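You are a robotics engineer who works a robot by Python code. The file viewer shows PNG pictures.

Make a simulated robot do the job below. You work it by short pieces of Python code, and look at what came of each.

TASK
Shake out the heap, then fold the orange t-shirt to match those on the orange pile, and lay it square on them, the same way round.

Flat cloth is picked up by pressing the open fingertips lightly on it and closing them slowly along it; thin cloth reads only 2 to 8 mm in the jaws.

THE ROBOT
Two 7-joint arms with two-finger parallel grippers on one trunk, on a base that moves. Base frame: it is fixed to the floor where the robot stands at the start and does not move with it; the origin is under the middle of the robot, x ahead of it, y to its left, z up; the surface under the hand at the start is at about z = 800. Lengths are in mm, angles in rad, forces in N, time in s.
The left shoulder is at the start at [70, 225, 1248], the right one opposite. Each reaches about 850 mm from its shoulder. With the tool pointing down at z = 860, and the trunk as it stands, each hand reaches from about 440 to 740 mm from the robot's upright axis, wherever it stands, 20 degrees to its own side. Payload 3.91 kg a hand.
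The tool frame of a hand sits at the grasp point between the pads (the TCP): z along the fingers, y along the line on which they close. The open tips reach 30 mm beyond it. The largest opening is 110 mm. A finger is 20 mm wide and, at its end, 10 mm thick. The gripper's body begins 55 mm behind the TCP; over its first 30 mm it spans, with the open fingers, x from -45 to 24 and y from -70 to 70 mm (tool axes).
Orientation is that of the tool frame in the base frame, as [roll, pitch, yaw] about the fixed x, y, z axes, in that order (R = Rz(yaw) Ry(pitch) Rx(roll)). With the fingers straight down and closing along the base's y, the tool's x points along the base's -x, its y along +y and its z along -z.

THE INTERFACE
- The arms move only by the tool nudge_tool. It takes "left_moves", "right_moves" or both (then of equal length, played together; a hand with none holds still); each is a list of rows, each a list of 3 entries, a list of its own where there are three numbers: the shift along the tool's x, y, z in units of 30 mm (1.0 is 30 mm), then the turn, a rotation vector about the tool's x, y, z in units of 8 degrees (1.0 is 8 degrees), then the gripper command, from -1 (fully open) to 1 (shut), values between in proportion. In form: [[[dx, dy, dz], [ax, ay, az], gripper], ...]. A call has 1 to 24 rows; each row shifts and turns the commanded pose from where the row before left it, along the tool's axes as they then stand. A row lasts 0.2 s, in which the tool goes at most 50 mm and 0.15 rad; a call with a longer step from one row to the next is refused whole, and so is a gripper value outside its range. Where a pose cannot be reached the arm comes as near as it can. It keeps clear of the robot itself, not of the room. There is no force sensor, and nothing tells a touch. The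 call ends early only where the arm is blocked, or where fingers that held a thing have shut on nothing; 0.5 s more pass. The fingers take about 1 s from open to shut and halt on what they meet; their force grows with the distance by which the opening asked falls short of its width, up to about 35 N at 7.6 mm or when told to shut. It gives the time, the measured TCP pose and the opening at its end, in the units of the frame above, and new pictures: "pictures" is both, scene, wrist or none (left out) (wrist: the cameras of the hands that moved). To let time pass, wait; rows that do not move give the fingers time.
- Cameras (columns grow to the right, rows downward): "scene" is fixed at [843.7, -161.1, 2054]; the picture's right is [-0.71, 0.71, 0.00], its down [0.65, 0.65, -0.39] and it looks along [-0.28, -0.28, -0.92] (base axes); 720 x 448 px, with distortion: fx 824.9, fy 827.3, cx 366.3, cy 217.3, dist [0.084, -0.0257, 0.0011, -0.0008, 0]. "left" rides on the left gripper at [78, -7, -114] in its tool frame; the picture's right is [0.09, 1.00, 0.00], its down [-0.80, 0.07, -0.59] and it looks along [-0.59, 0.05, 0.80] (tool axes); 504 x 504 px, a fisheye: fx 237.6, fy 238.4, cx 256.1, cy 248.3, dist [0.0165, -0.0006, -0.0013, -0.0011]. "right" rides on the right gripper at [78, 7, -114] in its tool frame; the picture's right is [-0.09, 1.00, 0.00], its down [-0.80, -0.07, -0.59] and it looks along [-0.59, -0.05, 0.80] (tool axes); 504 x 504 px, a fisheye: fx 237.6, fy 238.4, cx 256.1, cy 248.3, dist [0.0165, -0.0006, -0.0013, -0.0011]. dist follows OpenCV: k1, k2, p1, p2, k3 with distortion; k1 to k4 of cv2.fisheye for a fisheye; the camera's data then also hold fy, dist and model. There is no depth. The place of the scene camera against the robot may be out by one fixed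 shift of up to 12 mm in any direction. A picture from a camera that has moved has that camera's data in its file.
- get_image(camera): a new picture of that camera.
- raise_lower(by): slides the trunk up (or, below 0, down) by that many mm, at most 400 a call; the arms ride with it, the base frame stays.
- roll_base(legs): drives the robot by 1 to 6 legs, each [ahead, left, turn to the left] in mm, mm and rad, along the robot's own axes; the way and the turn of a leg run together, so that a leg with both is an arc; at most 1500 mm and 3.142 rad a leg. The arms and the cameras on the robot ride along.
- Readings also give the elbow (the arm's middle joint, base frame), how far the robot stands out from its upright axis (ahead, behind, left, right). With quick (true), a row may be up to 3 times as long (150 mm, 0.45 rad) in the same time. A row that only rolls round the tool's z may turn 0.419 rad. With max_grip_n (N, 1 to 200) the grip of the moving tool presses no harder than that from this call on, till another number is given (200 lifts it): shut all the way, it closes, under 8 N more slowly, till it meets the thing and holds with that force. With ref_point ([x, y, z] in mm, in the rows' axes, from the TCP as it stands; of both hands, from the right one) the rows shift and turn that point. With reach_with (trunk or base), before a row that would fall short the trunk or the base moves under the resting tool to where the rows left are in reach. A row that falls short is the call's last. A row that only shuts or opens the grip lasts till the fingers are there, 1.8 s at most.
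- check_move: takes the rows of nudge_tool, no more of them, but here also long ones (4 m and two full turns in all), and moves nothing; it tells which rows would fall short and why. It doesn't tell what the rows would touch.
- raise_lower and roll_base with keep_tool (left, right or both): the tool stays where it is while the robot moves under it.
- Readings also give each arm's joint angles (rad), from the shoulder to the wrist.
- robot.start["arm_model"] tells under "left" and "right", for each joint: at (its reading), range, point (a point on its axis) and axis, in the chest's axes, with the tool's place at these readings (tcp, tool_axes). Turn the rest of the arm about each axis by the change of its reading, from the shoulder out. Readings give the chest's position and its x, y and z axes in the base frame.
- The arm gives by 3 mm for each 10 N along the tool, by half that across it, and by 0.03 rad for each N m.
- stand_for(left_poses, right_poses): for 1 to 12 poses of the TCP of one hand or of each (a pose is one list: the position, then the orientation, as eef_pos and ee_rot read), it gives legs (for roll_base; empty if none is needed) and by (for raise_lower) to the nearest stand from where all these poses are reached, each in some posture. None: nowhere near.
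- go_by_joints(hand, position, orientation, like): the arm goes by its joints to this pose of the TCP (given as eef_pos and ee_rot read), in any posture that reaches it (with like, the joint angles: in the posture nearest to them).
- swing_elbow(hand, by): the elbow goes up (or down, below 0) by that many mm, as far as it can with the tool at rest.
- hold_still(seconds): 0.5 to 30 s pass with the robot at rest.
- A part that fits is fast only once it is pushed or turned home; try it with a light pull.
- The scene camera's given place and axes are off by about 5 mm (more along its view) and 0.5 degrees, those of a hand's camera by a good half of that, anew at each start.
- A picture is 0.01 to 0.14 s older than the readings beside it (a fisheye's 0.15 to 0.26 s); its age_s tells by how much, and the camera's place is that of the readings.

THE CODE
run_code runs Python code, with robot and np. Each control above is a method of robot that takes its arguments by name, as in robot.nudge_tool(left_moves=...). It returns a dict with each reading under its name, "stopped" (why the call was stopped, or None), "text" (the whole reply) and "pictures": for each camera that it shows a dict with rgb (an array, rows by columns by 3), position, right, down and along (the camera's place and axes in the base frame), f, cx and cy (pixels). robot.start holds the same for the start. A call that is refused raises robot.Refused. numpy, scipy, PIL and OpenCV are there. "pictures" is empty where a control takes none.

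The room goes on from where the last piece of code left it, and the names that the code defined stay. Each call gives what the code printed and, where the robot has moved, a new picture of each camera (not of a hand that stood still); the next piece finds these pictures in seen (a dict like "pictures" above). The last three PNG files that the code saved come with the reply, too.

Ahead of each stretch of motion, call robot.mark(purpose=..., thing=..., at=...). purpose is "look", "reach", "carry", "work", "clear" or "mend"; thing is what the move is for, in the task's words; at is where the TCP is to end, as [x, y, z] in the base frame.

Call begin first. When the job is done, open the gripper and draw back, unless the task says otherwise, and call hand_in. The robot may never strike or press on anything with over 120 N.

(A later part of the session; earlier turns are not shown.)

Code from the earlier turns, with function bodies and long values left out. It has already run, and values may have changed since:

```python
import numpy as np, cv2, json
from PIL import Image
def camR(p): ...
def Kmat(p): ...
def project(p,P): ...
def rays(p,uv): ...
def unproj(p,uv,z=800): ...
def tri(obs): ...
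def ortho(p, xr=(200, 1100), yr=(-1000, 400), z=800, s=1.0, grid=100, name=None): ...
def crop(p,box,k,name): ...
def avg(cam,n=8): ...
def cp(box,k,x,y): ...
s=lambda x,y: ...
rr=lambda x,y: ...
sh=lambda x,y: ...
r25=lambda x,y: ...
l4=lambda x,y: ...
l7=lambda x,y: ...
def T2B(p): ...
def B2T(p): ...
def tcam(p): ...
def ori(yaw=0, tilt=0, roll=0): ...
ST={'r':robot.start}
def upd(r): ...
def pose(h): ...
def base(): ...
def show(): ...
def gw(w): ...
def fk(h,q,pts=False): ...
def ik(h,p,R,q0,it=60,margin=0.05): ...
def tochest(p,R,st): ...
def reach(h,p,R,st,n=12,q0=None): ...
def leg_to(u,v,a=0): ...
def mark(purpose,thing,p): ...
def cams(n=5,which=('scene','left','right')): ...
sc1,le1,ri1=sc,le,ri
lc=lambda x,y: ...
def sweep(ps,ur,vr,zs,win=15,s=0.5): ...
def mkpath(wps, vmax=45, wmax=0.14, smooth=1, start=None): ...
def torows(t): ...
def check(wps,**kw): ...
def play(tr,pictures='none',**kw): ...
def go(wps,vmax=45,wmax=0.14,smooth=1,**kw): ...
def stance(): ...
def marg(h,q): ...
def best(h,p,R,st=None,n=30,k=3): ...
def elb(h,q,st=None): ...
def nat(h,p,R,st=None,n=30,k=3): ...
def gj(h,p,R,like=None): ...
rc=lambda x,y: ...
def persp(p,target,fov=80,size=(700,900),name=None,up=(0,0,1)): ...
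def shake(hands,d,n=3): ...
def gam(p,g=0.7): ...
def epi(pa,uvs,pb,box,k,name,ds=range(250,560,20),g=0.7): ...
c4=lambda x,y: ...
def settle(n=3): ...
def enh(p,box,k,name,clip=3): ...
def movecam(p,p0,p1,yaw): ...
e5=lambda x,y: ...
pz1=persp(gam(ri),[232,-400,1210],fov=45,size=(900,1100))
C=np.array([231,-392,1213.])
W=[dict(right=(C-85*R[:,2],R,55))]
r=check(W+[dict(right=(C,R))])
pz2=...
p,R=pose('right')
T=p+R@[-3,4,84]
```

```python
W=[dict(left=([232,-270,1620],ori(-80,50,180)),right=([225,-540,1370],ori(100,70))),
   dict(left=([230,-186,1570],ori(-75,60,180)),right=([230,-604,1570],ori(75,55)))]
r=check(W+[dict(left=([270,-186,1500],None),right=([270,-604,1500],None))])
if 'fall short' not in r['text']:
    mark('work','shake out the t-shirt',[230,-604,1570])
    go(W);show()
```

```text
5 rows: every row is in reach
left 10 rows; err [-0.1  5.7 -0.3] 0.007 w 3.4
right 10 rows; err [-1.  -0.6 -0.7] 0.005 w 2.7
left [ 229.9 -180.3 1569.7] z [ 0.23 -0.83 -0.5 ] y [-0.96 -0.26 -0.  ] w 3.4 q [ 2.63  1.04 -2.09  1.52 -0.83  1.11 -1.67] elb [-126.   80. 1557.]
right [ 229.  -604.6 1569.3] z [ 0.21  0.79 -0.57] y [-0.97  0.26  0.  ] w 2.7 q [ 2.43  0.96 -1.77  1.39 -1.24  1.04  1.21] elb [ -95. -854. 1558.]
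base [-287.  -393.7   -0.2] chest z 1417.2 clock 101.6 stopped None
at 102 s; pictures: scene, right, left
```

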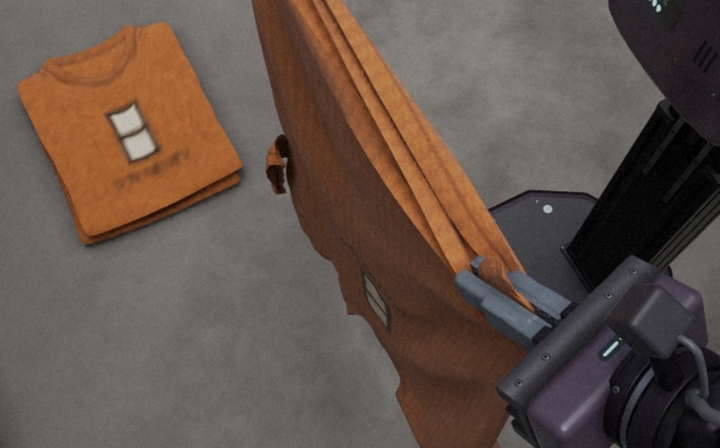

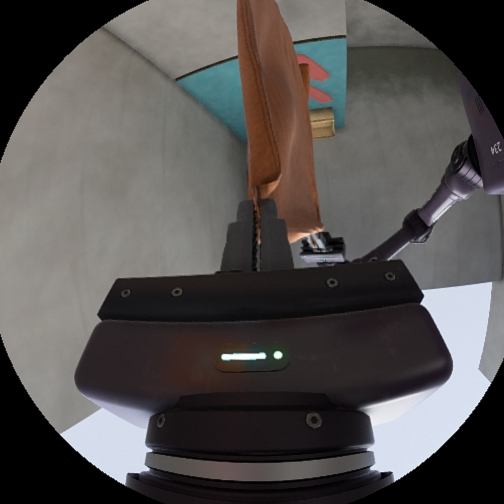

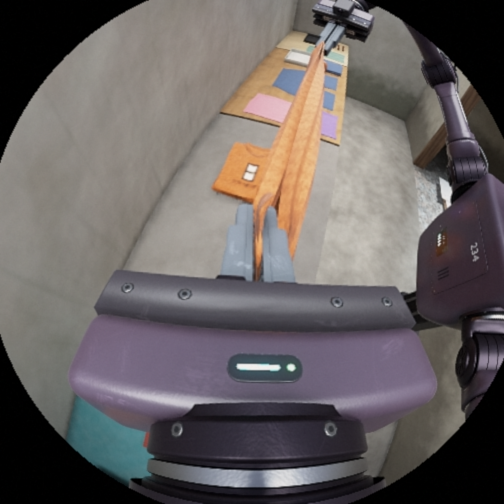

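```python
shake(['left','right'],[45,0,-70],2)
upd(robot.hold_still(seconds=1.0));show();settle()
sc,le,ri=cams(6)
enh(sc,(230,0,560,448),2.5,'a.png',2)
def onu(p,uv,u):
    d=rays(p,uv);o=p['position'];return o+d*((u-o[0])/d[:,0])[:,None]
print(onu(sc,[(350,313),(375,298),(272,170)],240))
```

```text
left 8 rows; err [ 7.1 -0.3 -3.1] 0.008 w 3.4
right 8 rows; err [ 6.8  0.6 -3.3] 0.006 w 2.7
left [ 226.9 -180.4 1571.5] z [ 0.23 -0.83 -0.5 ] y [-0.96 -0.26 -0.  ] w 3.4 q [ 2.61  1.05 -2.05  1.52 -0.86  1.1  -1.69] elb [-125.   81. 1556.]
right [ 225.8 -604.  1570.3] z [ 0.21  0.79 -0.57] y [-0.97  0.26  0.  ] w 2.7 q [ 2.43  0.96 -1.76  1.4  -1.23  1.03  1.21] elb [ -96. -856. 1557.]
base [-286.8 -393.8   -0.2] chest z 1417.9 clock 107.2 stopped None
[[ 240.   -379.32  946.21]
 [ 240.   -310.27 1209.3 ]
 [ 240.   -641.6   922.04]]
at 110 s; pictures: scene, a.png
```

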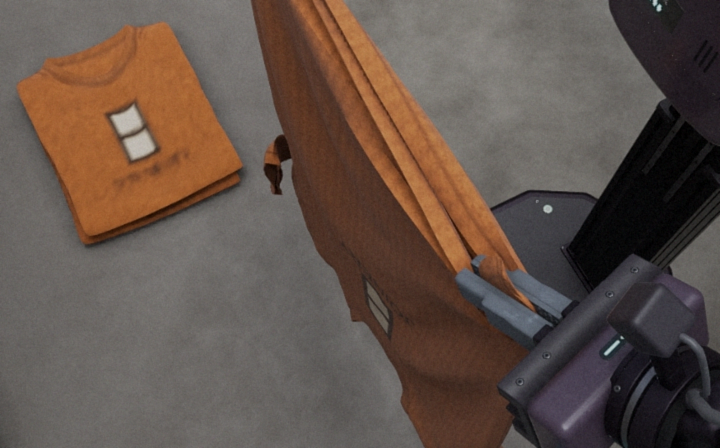

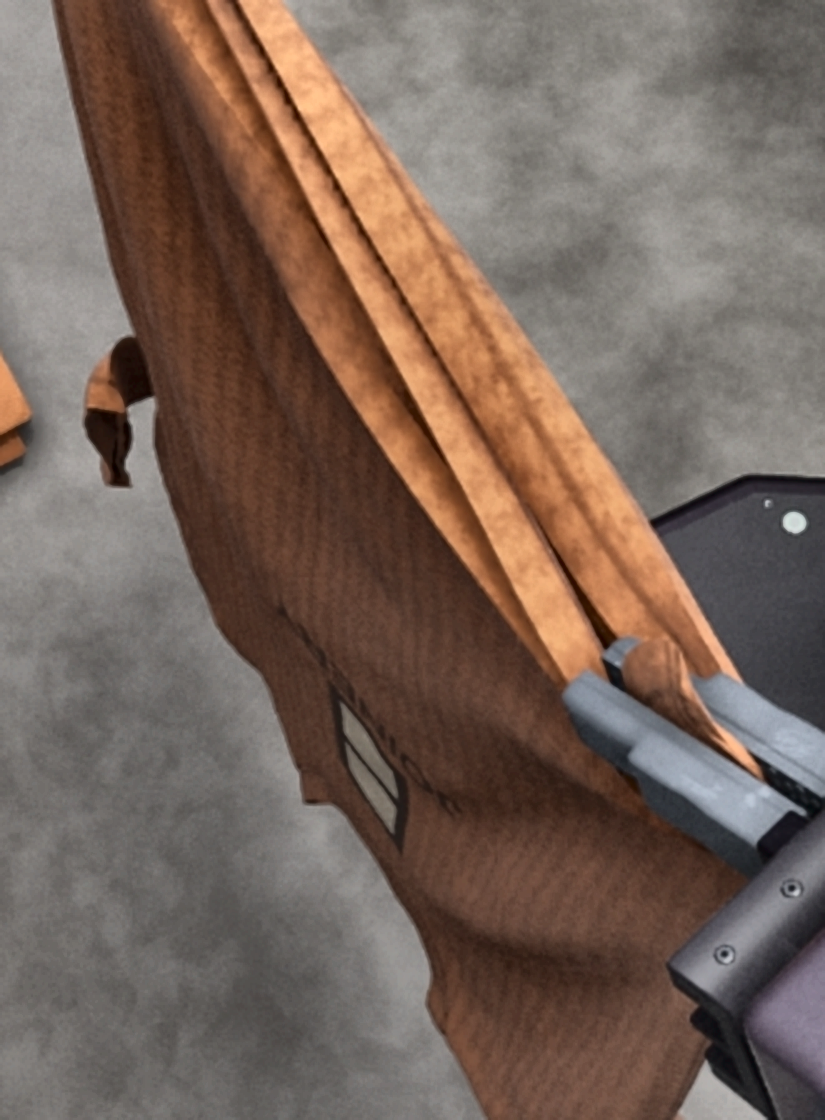

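```python
crop(gam(le,0.6),(380,150,504,350),5,'a.png')
crop(gam(sc,0.6),(540,0,720,330),3.2,'b.png')
crop(gam(sc1,0.6),(540,0,720,330),3.2,'c.png')
```

```text
at 110 s; pictures: a.png, b.png, c.png
```

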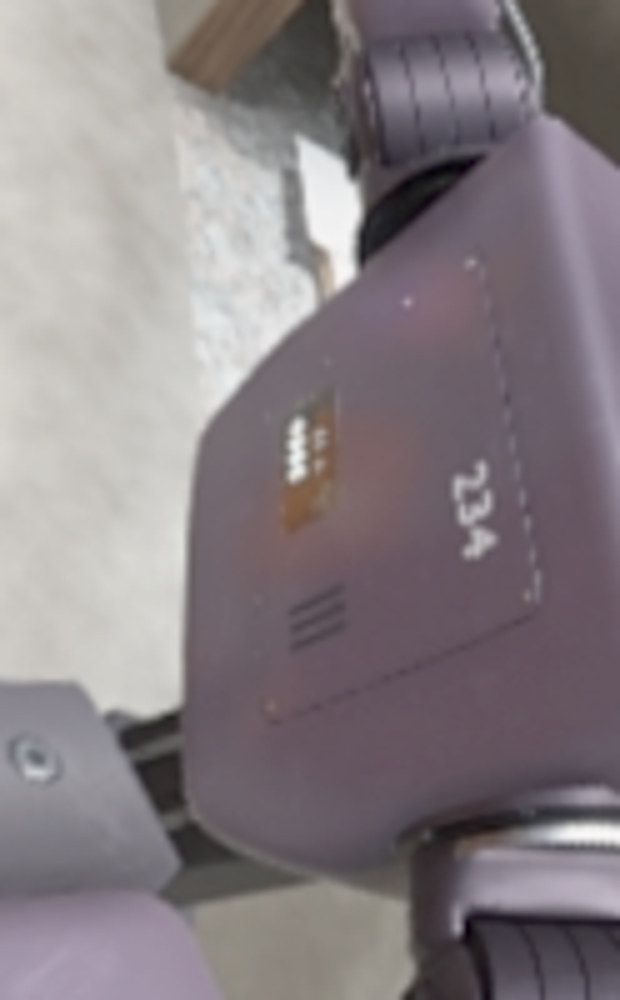

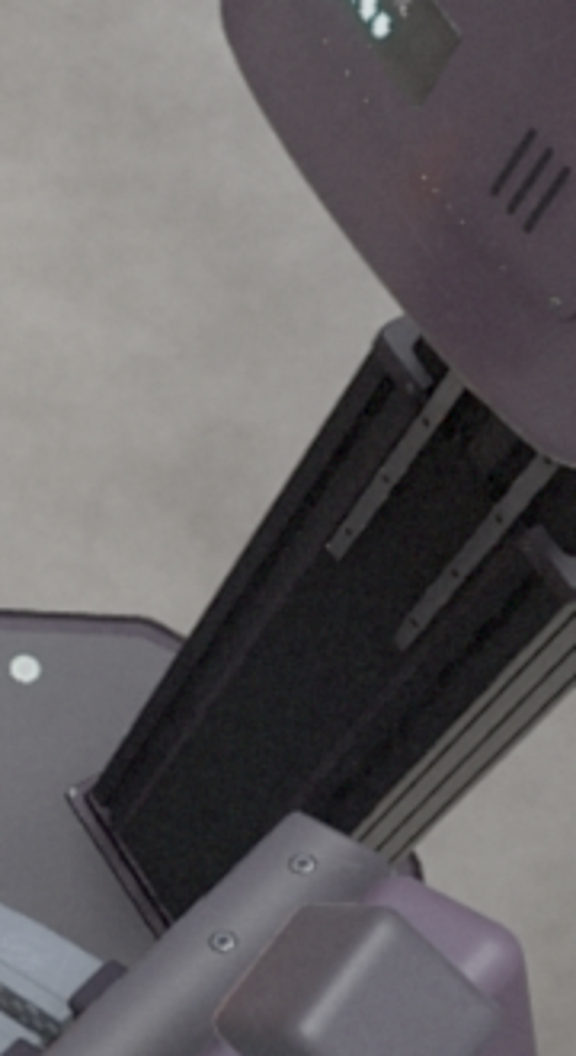

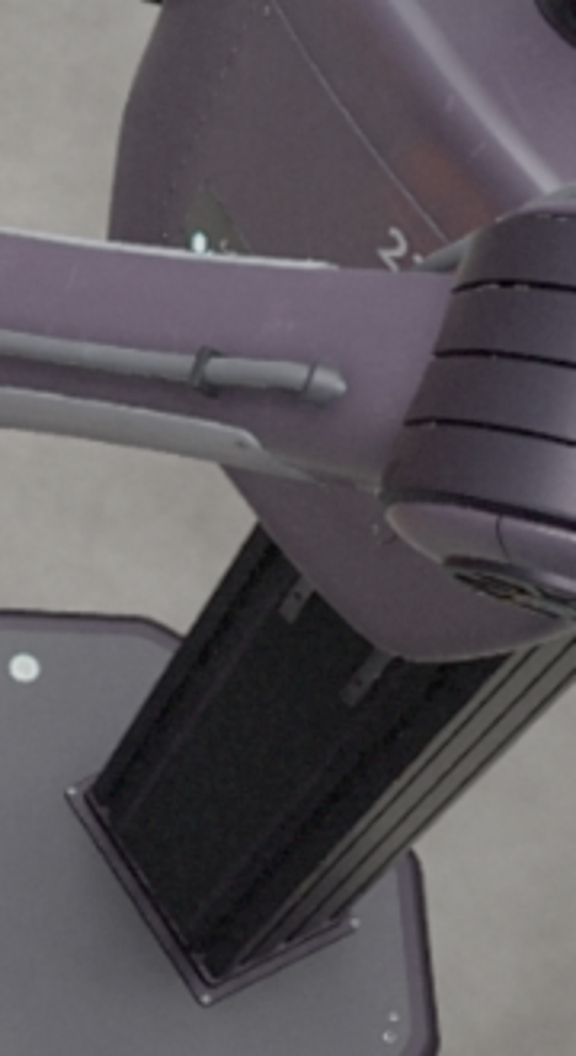

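```python
a5=lambda x,y:cp((380,150),5,x,y); b3=lambda x,y:cp((540,0),3.2,x,y)
bp=np.array([base()[0],base()[1],ST['r']['chest position'][2]])
X,e=tri([(le,a5(318,617)),(sc,b3(530,180))]);print('vents',X-bp,e)
X,e=tri([(le,a5(272,706)),(sc,b3(556,301))]);print('screw',X-bp,e)
for du in (60,90,120,140): print('bottom edge if front at',du,onu(sc,[b3(330,215),b3(450,375)],bp[0]+du)-bp)
# column foot: symmetric about the robot's middle plane
for z in (150,200,250,300,350):
    F=unproj(sc1,[b3(88,798),b3(212,980)],z)-[bp[0],bp[1],0];print(z,F.round().tolist())
for bu,zt in [(-170,1150),(-150,1150),(-130,1150),(-130,1200)]:
  for u,t in [(600,30),(640,40),(670,45),(670,55)]:
    print(bu,zt,u,t,[ (q,marg('left',q).min().round(2)) for q in nat('left',[u-30*np.sin(np.radians(t)),-180,805+30*np.cos(np.radians(t))],ori(0,t,180),st=(bu,-394,0,zt),k=1,n=10)])
```

```text
vents [138.71  45.66 -74.58] [4.7, 4.7]
screw [ 129.67   72.24 -113.94] [4.7, 4.7]
bottom edge if front at 60 [[  60.    -54.06 -284.68]
 [  60.     28.55 -286.63]]
bottom edge if front at 90 [[  90.    -35.54 -238.49]
 [  90.     42.93 -240.34]]
bottom edge if front at 120 [[ 120.    -17.02 -192.3 ]
 [ 120.     57.3  -194.05]]
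bottom edge if front at 140 [[ 140.     -4.68 -161.5 ]
 [ 140.     66.89 -163.19]]
150 [[-115.0, -100.0, 150.0], [-117.0, 63.0, 150.0]]
200 [[-95.0, -89.0, 200.0], [-97.0, 70.0, 200.0]]
250 [[-75.0, -78.0, 250.0], [-76.0, 77.0, 250.0]]
300 [[-54.0, -67.0, 300.0], [-56.0, 83.0, 300.0]]
350 [[-34.0, -56.0, 350.0], [-36.0, 90.0, 350.0]]
-170 1150 600 30 [(array([ 1.01,  0.26, -0.5 ,  0.75, -0.8 , -0.93, -2.1 ]), np.float64(0.67))]
-170 1150 640 40 [(array([ 1.02,  0.27, -0.64,  0.7 , -0.56, -0.74, -2.18]), np.float64(0.67))]
-170 1150 670 45 [(array([ 1.06,  0.19, -0.61,  0.53, -0.38, -0.62, -2.35]), np.float64(0.49))]
-170 1150 670 55 [(array([ 1.01,  0.33, -0.93,  0.73, -0.26, -0.48, -2.07]), np.float64(0.69))]
-150 1150 600 30 [(array([ 0.86,  0.24, -0.32,  0.94, -0.75, -1.09, -2.22]), np.float64(0.64))]
-150 1150 640 40 [(array([ 1.07,  0.4 , -0.93,  0.84, -0.69, -0.64, -1.82]), np.float64(0.78))]
-150 1150 670 45 [(array([ 1.06,  0.33, -0.88,  0.72, -0.51, -0.59, -2.  ]), np.float64(0.68))]
-150 1150 670 55 [(array([ 0.94,  0.41, -0.93,  0.9 , -0.27, -0.54, -2.03]), np.float64(0.81))]
-130 1150 600 30 [(array([ 0.78,  0.25, -0.26,  1.07, -0.79, -1.15, -2.2 ]), np.float64(0.65))]
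-130 1150 640 40 [(array([ 0.91,  0.41, -0.69,  1.  , -0.67, -0.79, -1.96]), np.float64(0.8))]
-130 1150 670 45 [(array([ 1.02,  0.41, -0.92,  0.89, -0.55, -0.62, -1.89]), np.float64(0.82))]
-130 1150 670 55 [(array([ 0.89,  0.47, -0.93,  1.03, -0.27, -0.59, -2.  ]), np.float64(0.87))]
-130 1200 600 30 [(array([ 0.81,  0.33, -0.49,  0.97, -0.76, -0.94, -2.07]), np.float64(0.71))]
-130 1200 640 40 [(array([ 0.96,  0.42, -0.94,  0.9 , -0.58, -0.63, -1.85]), np.float64(0.82))]
-130 1200 670 45 [(array([ 0.98,  0.35, -0.95,  0.76, -0.43, -0.54, -1.97]), np.float64(0.72))]
-130 1200 670 55 [(array([ 0.85,  0.4 , -0.95,  0.89, -0.16, -0.5 , -2.07]), np.float64(0.81))]
at 110 s; pictures: none, as the robot has not moved
```

```python
def onv(p,uv,v):
    d=rays(p,uv);o=p['position'];return o+d*((v-o[1])/d[:,1])[:,None]
sc=cams(10,('scene',))[0]
enh(sc,(300,230,450,448),5,'a.png',3)
a=lambda x,y:cp((230,0),2.5,x,y)
print('print corners (v=-392-26)',onv(sc,[a(333,688),a(340,757)],-418))
print('print corners (v=-392+26)',onv(sc,[a(405,780),a(400,850)],-366))
print('collar',onv(sc,[a(303,800)],-392),onv(sc,[a(303,800)],-464),onv(sc,[a(428,1000)],-320))
```

```text
print corners (v=-392-26) [[ 199.7  -418.    953.96]
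 [ 195.35 -418.    817.28]]
print corners (v=-392+26) [[ 179.88 -366.    898.65]
 [ 178.46 -366.    738.4 ]]
collar [[ 233.69 -392.    863.52]] [[ 202.08 -464.    589.94]] [[ 168.97 -320.    421.92]]
at 110 s; pictures: a.png
```

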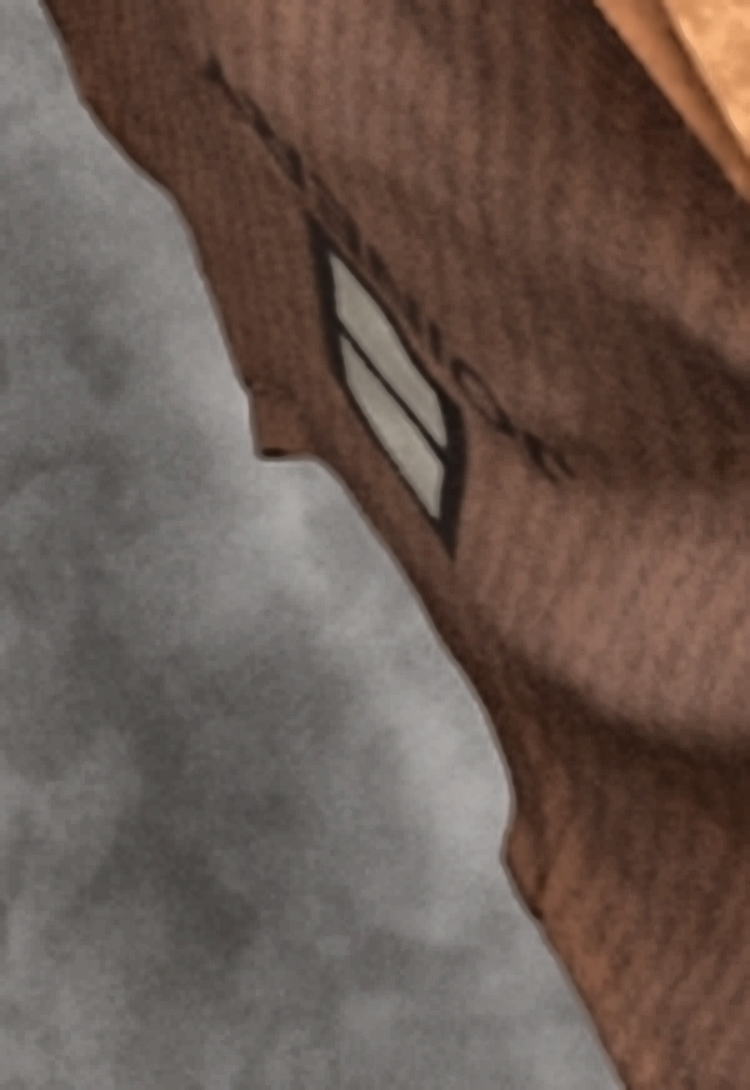

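```python
a=lambda x,y:cp((300,230),5,x,y)
for z in (850,900,950,1000,1050):
    X=unproj(sc,[a(258,457),a(503,860)],z);print('collar',z,X.round().tolist(),np.linalg.norm(X[0]-X[1]).round())
for z in (1100,1150,1200,1250,1300):
    X=unproj(sc,[a(312,220),a(462,405),a(212,68),a(570,470)],z);print('print bottom, text',z,X.round().tolist(),np.linalg.norm(X[0]-X[1]).round(),np.linalg.norm(X[2]-X[3]).round())
for h in('left','right'):print(h,project(sc,pose(h)[0]))
pl=persp(gam(ri),[230,-392,1150],fov=100,size=(900,1000),name='a.png')
```

```text
collar 850 [[233.0, -394.0, 850.0], [224.0, -255.0, 850.0]] 139.0
collar 900 [[238.0, -380.0, 900.0], [230.0, -247.0, 900.0]] 133.0
collar 950 [[244.0, -367.0, 950.0], [236.0, -240.0, 950.0]] 127.0
collar 1000 [[250.0, -354.0, 1000.0], [243.0, -233.0, 1000.0]] 122.0
collar 1050 [[256.0, -341.0, 1050.0], [249.0, -226.0, 1050.0]] 116.0
print bottom, text 1100 [[223.0, -375.0, 1100.0], [212.0, -317.0, 1100.0], [226.0, -422.0, 1100.0], [197.0, -291.0, 1100.0]] 59.0 134.0
print bottom, text 1150 [[230.0, -359.0, 1150.0], [221.0, -304.0, 1150.0], [234.0, -404.0, 1150.0], [206.0, -280.0, 1150.0]] 56.0 127.0
print bottom, text 1200 [[238.0, -344.0, 1200.0], [229.0, -292.0, 1200.0], [242.0, -386.0, 1200.0], [215.0, -269.0, 1200.0]] 53.0 120.0
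print bottom, text 1250 [[246.0, -328.0, 1250.0], [237.0, -279.0, 1250.0], [249.0, -368.0, 1250.0], [224.0, -258.0, 1250.0]] 50.0 113.0
print bottom, text 1300 [[254.0, -313.0, 1300.0], [246.0, -267.0, 1300.0], [257.0, -350.0, 1300.0], [234.0, -247.0, 1300.0]] 47.0 106.0
left [[498.69 290.42]]
right [[ 219.75 -170.45]]
at 110 s; pictures: a.png
```

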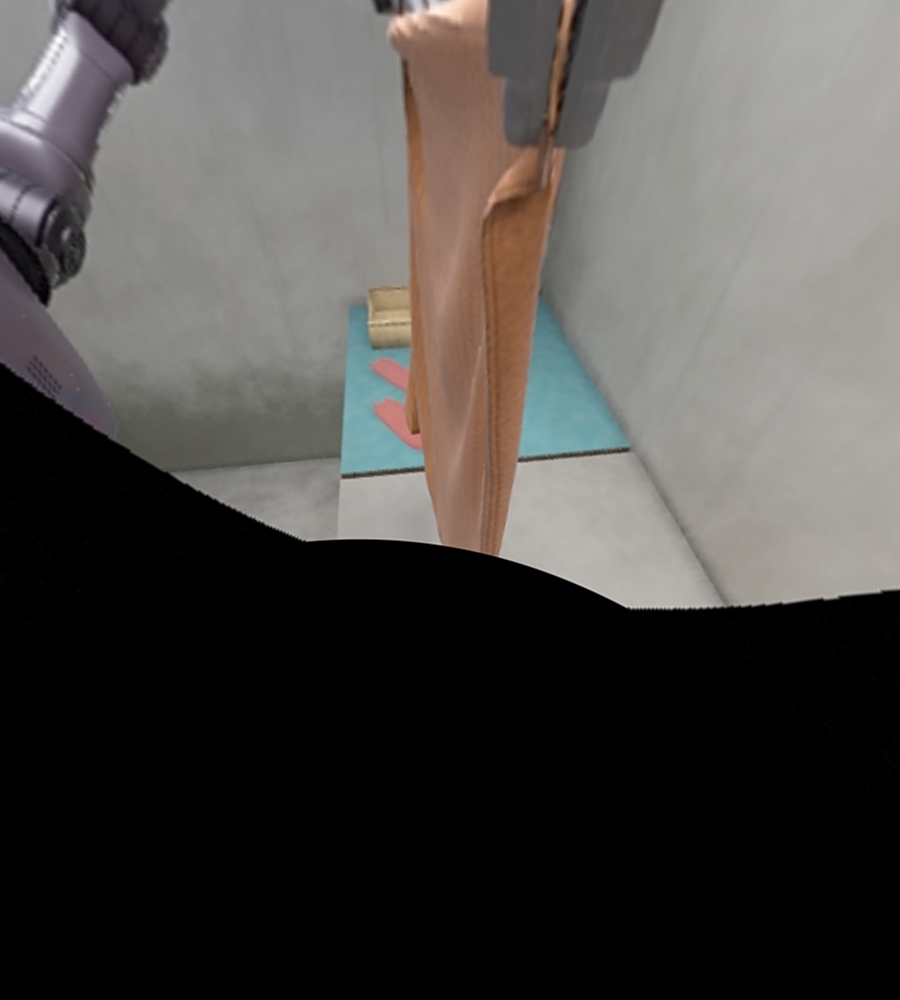

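```python
def overlay(p,lines,box,k,name,g=0.7):
    im=np.array(Image.fromarray(gam(p,g)['rgb']).crop(box).resize((int((box[2]-box[0])*k),int((box[3]-box[1])*k)),Image.BICUBIC))
    cols=[(255,0,0),(0,255,0),(0,128,255),(255,255,0),(255,0,255),(0,255,255)]
    for j,L in enumerate(lines):
        for X in L:
            q=(project(p,X)[0]-box[:2]+.5)*k-.5
            if abs(q).max()<5000:cv2.circle(im,(int(q[0]),int(q[1])),3,cols[j%6],-1)
    Image.fromarray(im).save(name)
sc,le,ri=cams(8)
L=[[[232,v,z] for z in range(870,1580,50)] for v in(-610,-392,-175,-75)]
overlay(sc,L,(230,0,560,448),2.5,'a.png')
overlay(le,L,(120,0,400,470),2.5,'b.png')
overlay(ri,L,(200,0,380,280),4,'c.png')
```

```text
at 110 s; pictures: a.png, b.png, c.png
```

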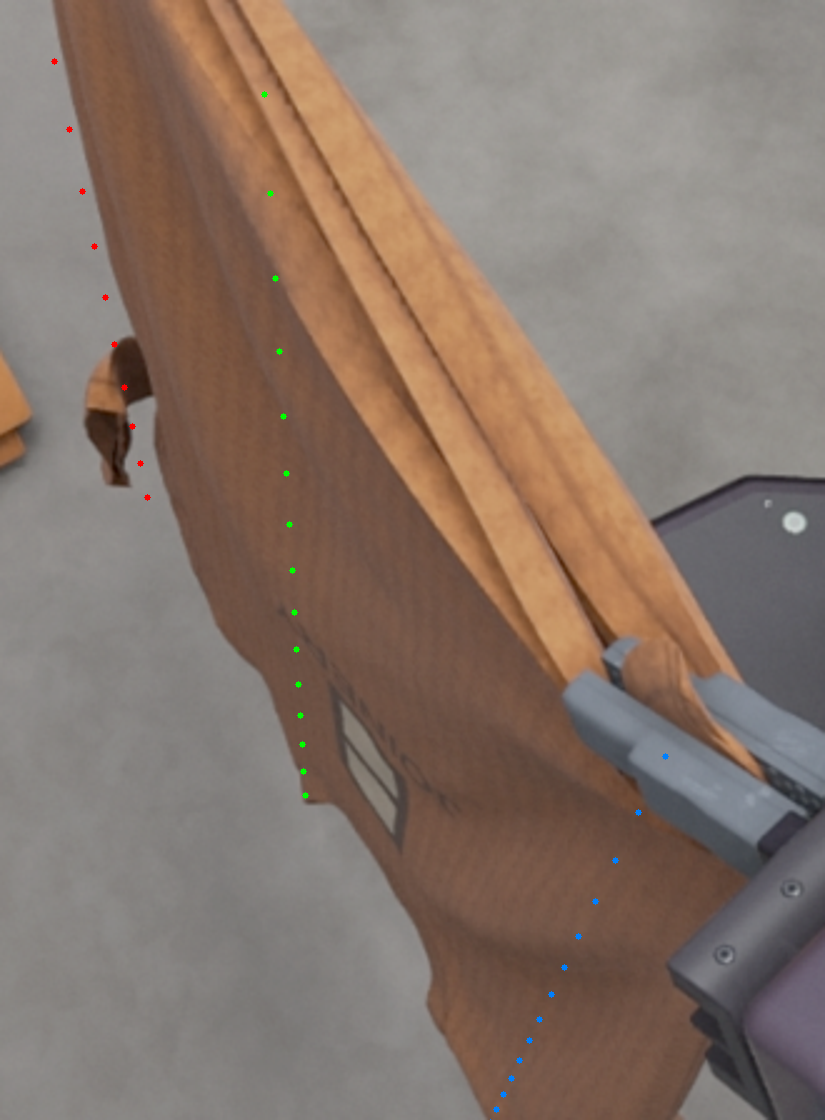

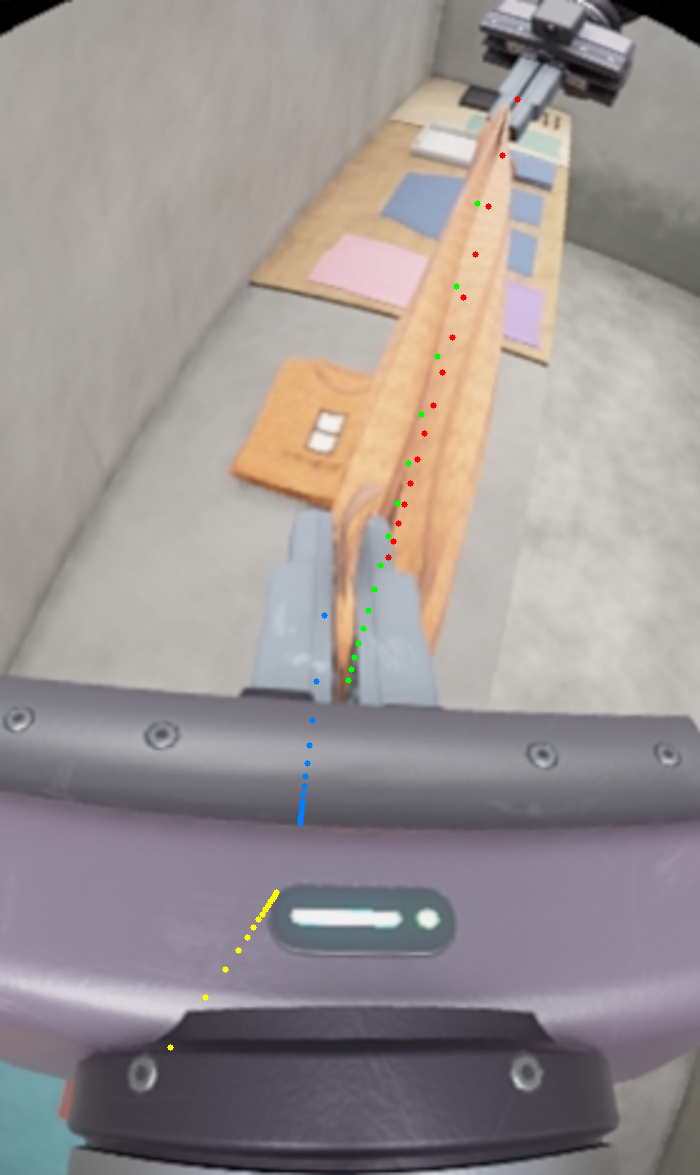

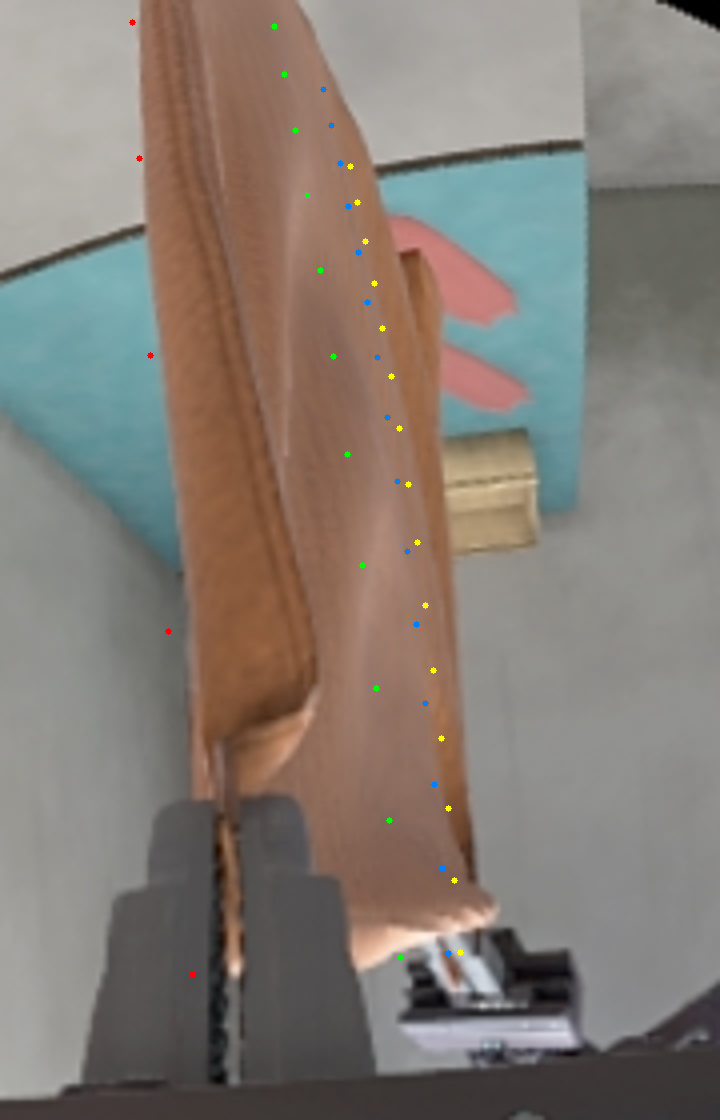

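```python
sc_h=sc;pl0=pose('left')[0];pr0=pose('right')[0]
mark('carry','the t-shirt',[-40,-644,1570])
upd(robot.roll_base(legs=[leg_to(-420,-434,0)]))
pL,RL=pose('left');pR,RR=pose('right');print(pL,pR)
W=[dict(left=([-35,-220,1570],ori(-70,60,180)),right=([-35,-646,1570],ori(70,55)),v=30)]
r=check(W)
if 'fall short' not in r['text']:
    go(W);upd(robot.hold_still(seconds=1.0));settle()
show()
```

```text
[  89.56 -221.24 1572.1 ] [  88.9  -644.82 1570.6 ]
5 rows: every row is in reach
left 5 rows; err [ 1.5 -0.3  0.1] 0.007 w 3.4
right 5 rows; err [ 3.4  1.9 -1.2] 0.003 w 2.7
left [ -32.7 -220.3 1569.8] z [ 0.29 -0.81 -0.5 ] y [-0.94 -0.34  0.01] w 3.4 q [ 2.63  1.39 -1.7   1.94 -1.14  0.97 -1.52] elb [-314.   82. 1482.]
right [ -31.  -644.  1568.5] z [ 0.28  0.77 -0.58] y [-0.94  0.34  0.  ] w 2.7 q [ 2.51  1.3  -1.54  1.89 -1.29  0.95  1.54] elb [-298. -943. 1500.]
base [-423.5 -437.9   -0.4] chest z 1418.8 clock 116.0 stopped None
at 120 s; pictures: scene, right, left
```

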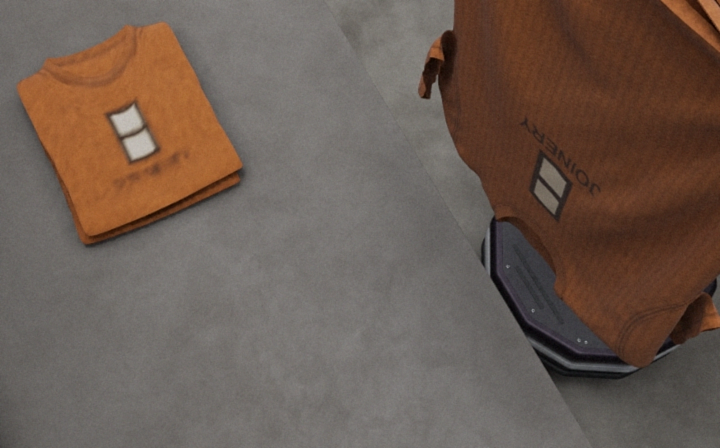

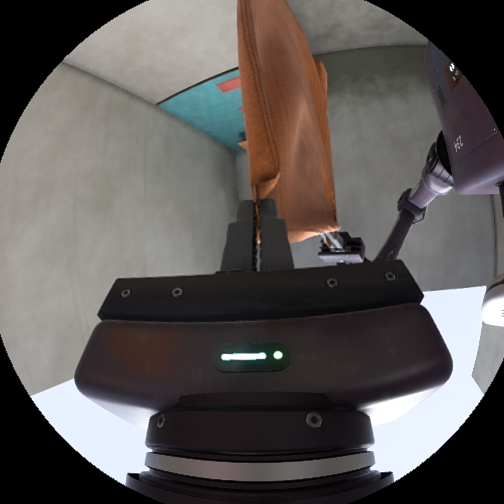

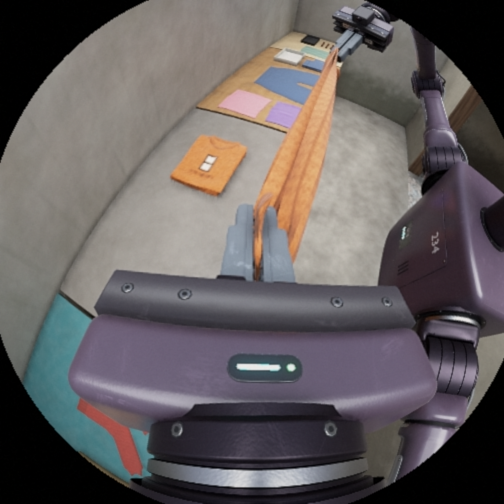

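```python
sc=cams(8,('scene',))[0]
enh(sc,(400,0,720,400),2.8,'a.png',2)
mid=(pose('left')[0]+pose('right')[0])/2
sp=movecam(sc_h,(pl0+pr0)/2,mid,0)
a=lambda x,y:cp((300,230),5,x,y)
print(mid)
for nm,x,y in [('collar R',a(258,457),(497,220)),('collar L',a(503,860),(556,287)),('print br',a(312,220),(540,150)),('print tl',a(452,555),(559,219)),('sleeve tip',(280,194),(427,98))]:
    print(nm,tri([(sp,x),(sc,y)]))
print(onu(sc,[(640,365),(718,328),(470,168),(445,110),(452,32),(718,270)],-35))
```

```text
[ -31.88 -432.16 1569.15]
collar R (array([ -15.2 , -408.02,  940.35]), [1.4, 1.4])
collar L (array([ -16.72, -272.54,  991.98]), [1.2, 1.2])
print br (array([ -22.22, -388.45, 1183.59]), [0.1, 0.1])
print tl (array([ -24.97, -322.99, 1109.7 ]), [0.4, 0.4])
sleeve tip (array([  -2.57, -601.68, 1003.74]), [0.5, 0.5])
[[ -35.   -131.24 1041.73]
 [ -35.   -115.75 1260.68]
 [ -35.   -510.44  907.03]
 [ -35.   -596.63  952.13]
 [ -35.   -610.41 1133.8 ]
 [ -35.   -156.86 1326.26]]
at 120 s; pictures: a.png
```

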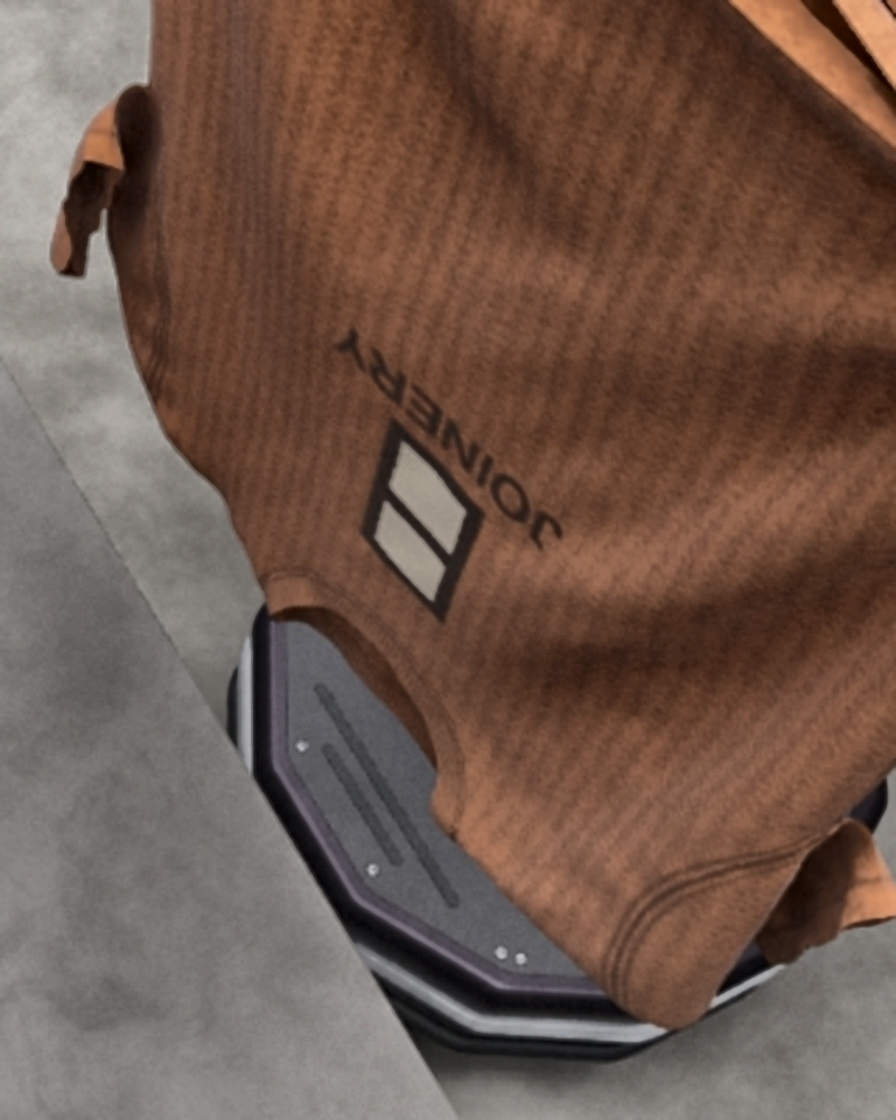

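```python
le,ri=cams(20,('left','right'))
pz=persp(ri,[-50,-220,1480],fov=42,size=(800,1000))
enh(pz,(0,0,800,1000),1,'a.png',3)
enh(le,(215,30,360,290),4.2,'b.png',3)
enh(sc_h,(400,170,560,448),4,'c.png',3)
```

```text
at 120 s; pictures: a.png, b.png, c.png
```

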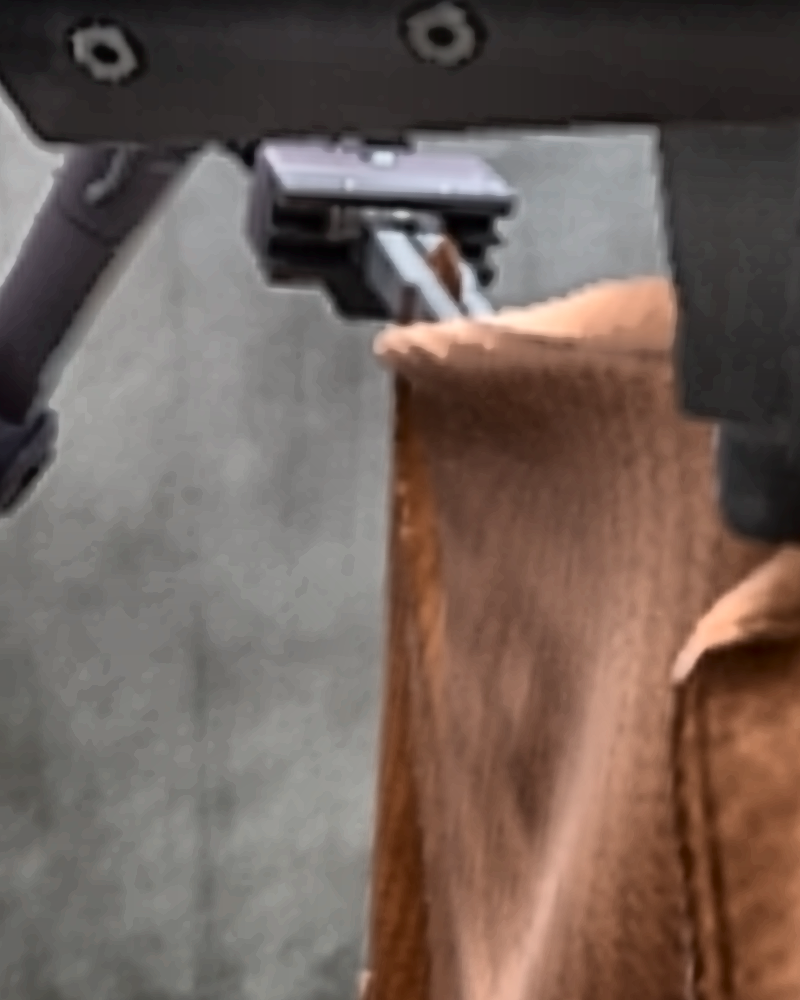

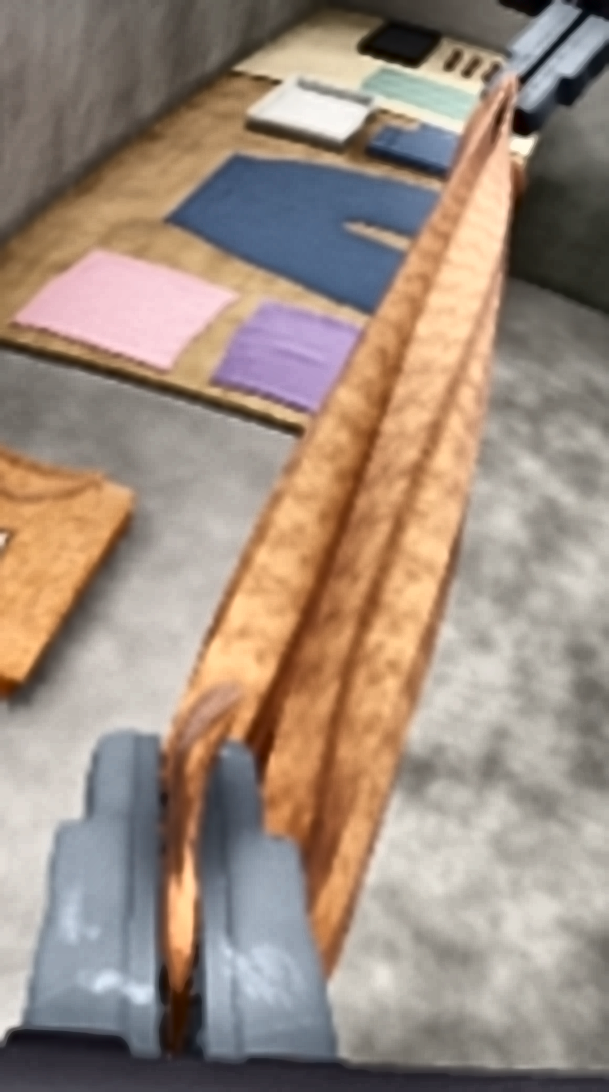

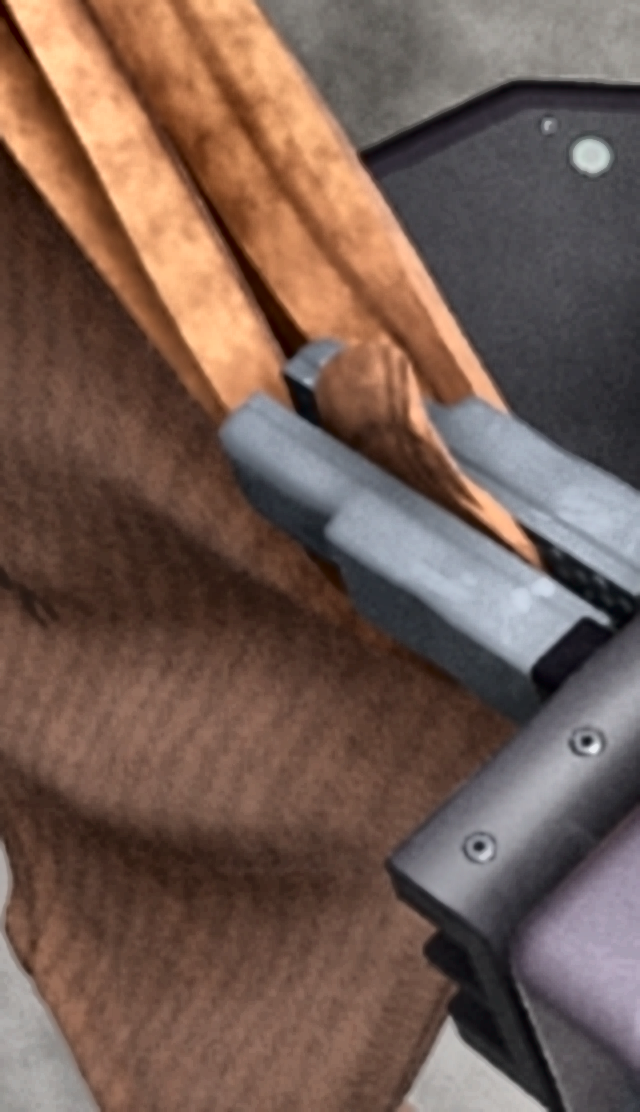

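```python
mark('carry','the t-shirt',[-35,-620,1380])
upd(robot.raise_lower(by=-150))
W=[dict(left=([-35,-202,1290],ori(-70,55,180)),right=([-35,-620,1395],ori(70,50)),v=30)]
r=check(W)
if 'fall short' not in r['text']:
    go(W);upd(robot.hold_still(seconds=1.0));settle()
show()
sc=cams(8,('scene',))[0]
enh(sc,(380,0,720,420),2.6,'a.png',2)
```

```text
5 rows: every row is in reach
left 5 rows; err [ 0.7  0.6 -0.8] 0.004 w 3.4
right 5 rows; err [ 1.5  0.7 -0.9] 0.005 w 2.7
left [ -34.4 -201.7 1289.7] z [ 0.28 -0.77 -0.58] y [-0.94 -0.34 -0.  ] w 3.4 q [ 2.47  1.62 -1.76  2.17 -1.18  0.82 -1.74] elb [-346.   92. 1269.]
right [ -33.7 -619.6 1394. ] z [ 0.26  0.72 -0.64] y [-0.94  0.34  0.  ] w 2.7 q [ 2.5   1.25 -1.55  1.96 -1.28  0.91  1.6 ] elb [-290. -939. 1358.]
base [-423.5 -437.9   -0.4] chest z 1268.0 clock 125.3 stopped None
at 128 s; pictures: scene, right, left, a.png
```

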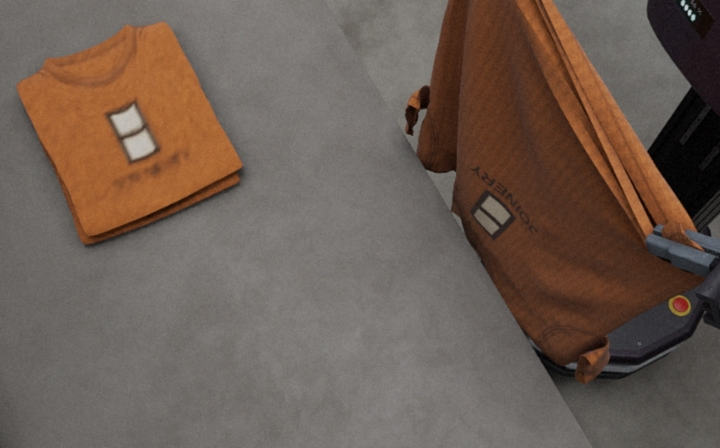

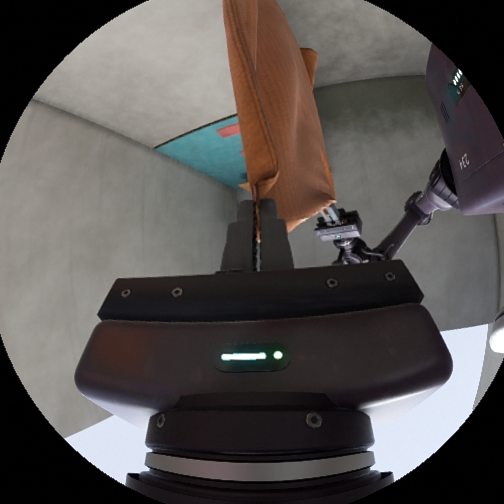

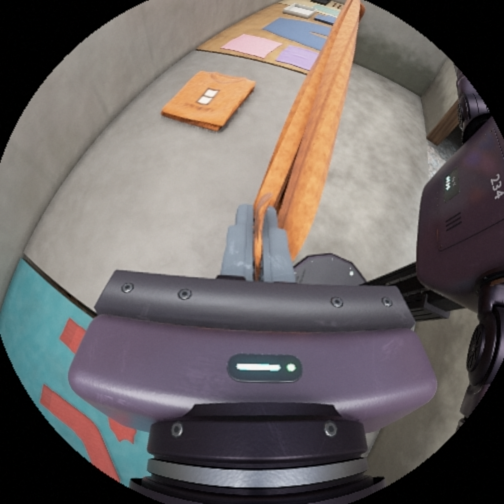

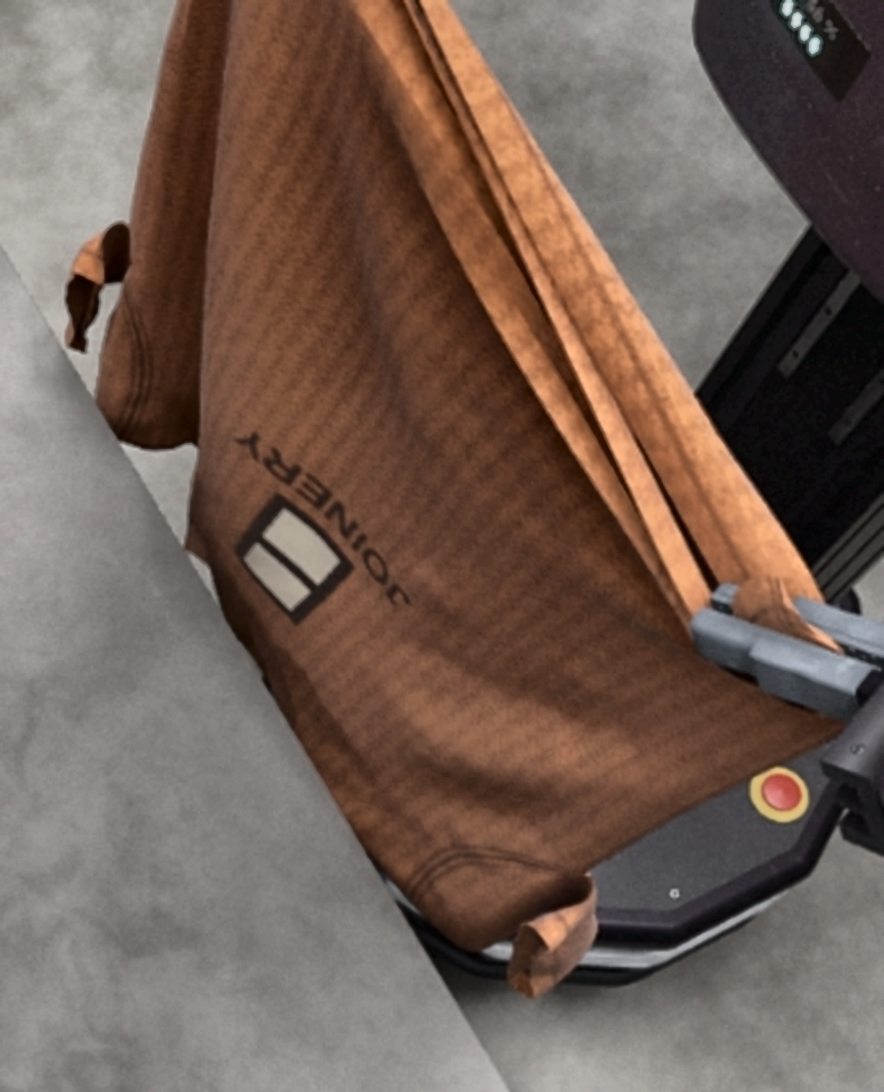

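```python
W1=[dict(left=([-30,-260,1290],ori(-75,50,180)),right=([-30,-520,1570],ori(75,58))),dict(left=(None,None,80))]
W2=[dict(left=([-10,-150,1350],ori(-75,55,170)),right=([30,-480,1660],ori(78,65))),dict(left=([40,-130,1260],ori(-80,70,85))),dict(left=([70,-120,1180],ori(-85,85,0),70))]
check(W1+W2)
for p in ([70,-120,1180],[30,-400,1130]):
    print([ (q,marg('left',q).min().round(2)) for q in nat('left',p,ori(-85,85,0),k=2)])
print([ (q,marg('left',q).min().round(2)) for q in nat('left',[30,-420,1130],ori(-120,88,0),k=2)])
```

```text
15 rows: every row is in reach
[(array([ 1.  ,  1.31, -0.86,  1.39, -1.2 ,  1.28,  0.5 ]), np.float64(0.27)), (array([ 0.94,  1.24, -0.72,  1.33, -1.41,  1.21,  0.35]), np.float64(0.06))]
[(array([ 0.95,  1.14, -1.18,  2.03, -0.26,  0.58,  1.14]), np.float64(0.49)), (array([ 1.46,  1.15, -1.82,  2.03,  0.05,  0.59,  1.28]), np.float64(0.48))]
[(array([ 1.33,  0.76, -1.5 ,  1.54, -0.59,  1.26,  0.87]), np.float64(0.75)), (array([ 1.34,  0.76, -1.51,  1.54, -0.57,  1.26,  0.88]), np.float64(0.75))]
at 128 s; pictures: scene
```

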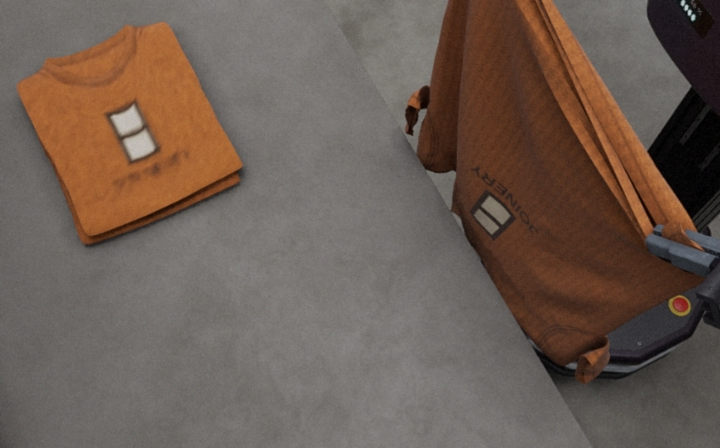

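```python
mark('mend','hem corner of the t-shirt',[65,-165,1180])
W2=[dict(left=([-5,-160,1350],ori(-75,55,165)),right=([30,-480,1660],ori(78,65))),dict(left=([40,-160,1260],ori(-80,70,85))),dict(left=([65,-165,1180],ori(-85,85,0),70))]
go(W1,smooth=0)
go(W2,wmax=0.25,quick=True)
upd(robot.hold_still(seconds=1.0));settle();show()
sc,le=cams(8,('scene','left'))
pl=persp(gam(le),[35,-470,1180],fov=80,size=(800,1100),name='a.png')
```

```text
left 6 rows; err [ 2.6  0.4 -1.3] 0.004 w 80.2
right 6 rows; err [ 0.7 -2.4 -0.1] 0.007 w 2.7
left 15 rows; err [-0.3  0.5  0.2] 0.007 w 69.9
right 15 rows; err [-0.3  0.9  0. ] 0.004 w 2.7
left [  64.6 -164.5 1180.1] z [ 0.09 -0.99 -0.08] y [1.   0.09 0.  ] w 69.9 q [ 1.58  1.48 -1.74  1.71 -0.15  1.23  1.26] elb [-304.   87. 1266.]
right [  29.7 -479.4 1660.2] z [ 0.19  0.89 -0.42] y [-0.98  0.21  0.  ] w 2.7 q [ 2.67  0.41 -1.68  0.86 -1.07  1.25  1.65] elb [-227. -762. 1520.]
base [-423.5 -437.9   -0.4] chest z 1268.8 clock 136.2 stopped None
at 139 s; pictures: scene, right, left, a.png
```

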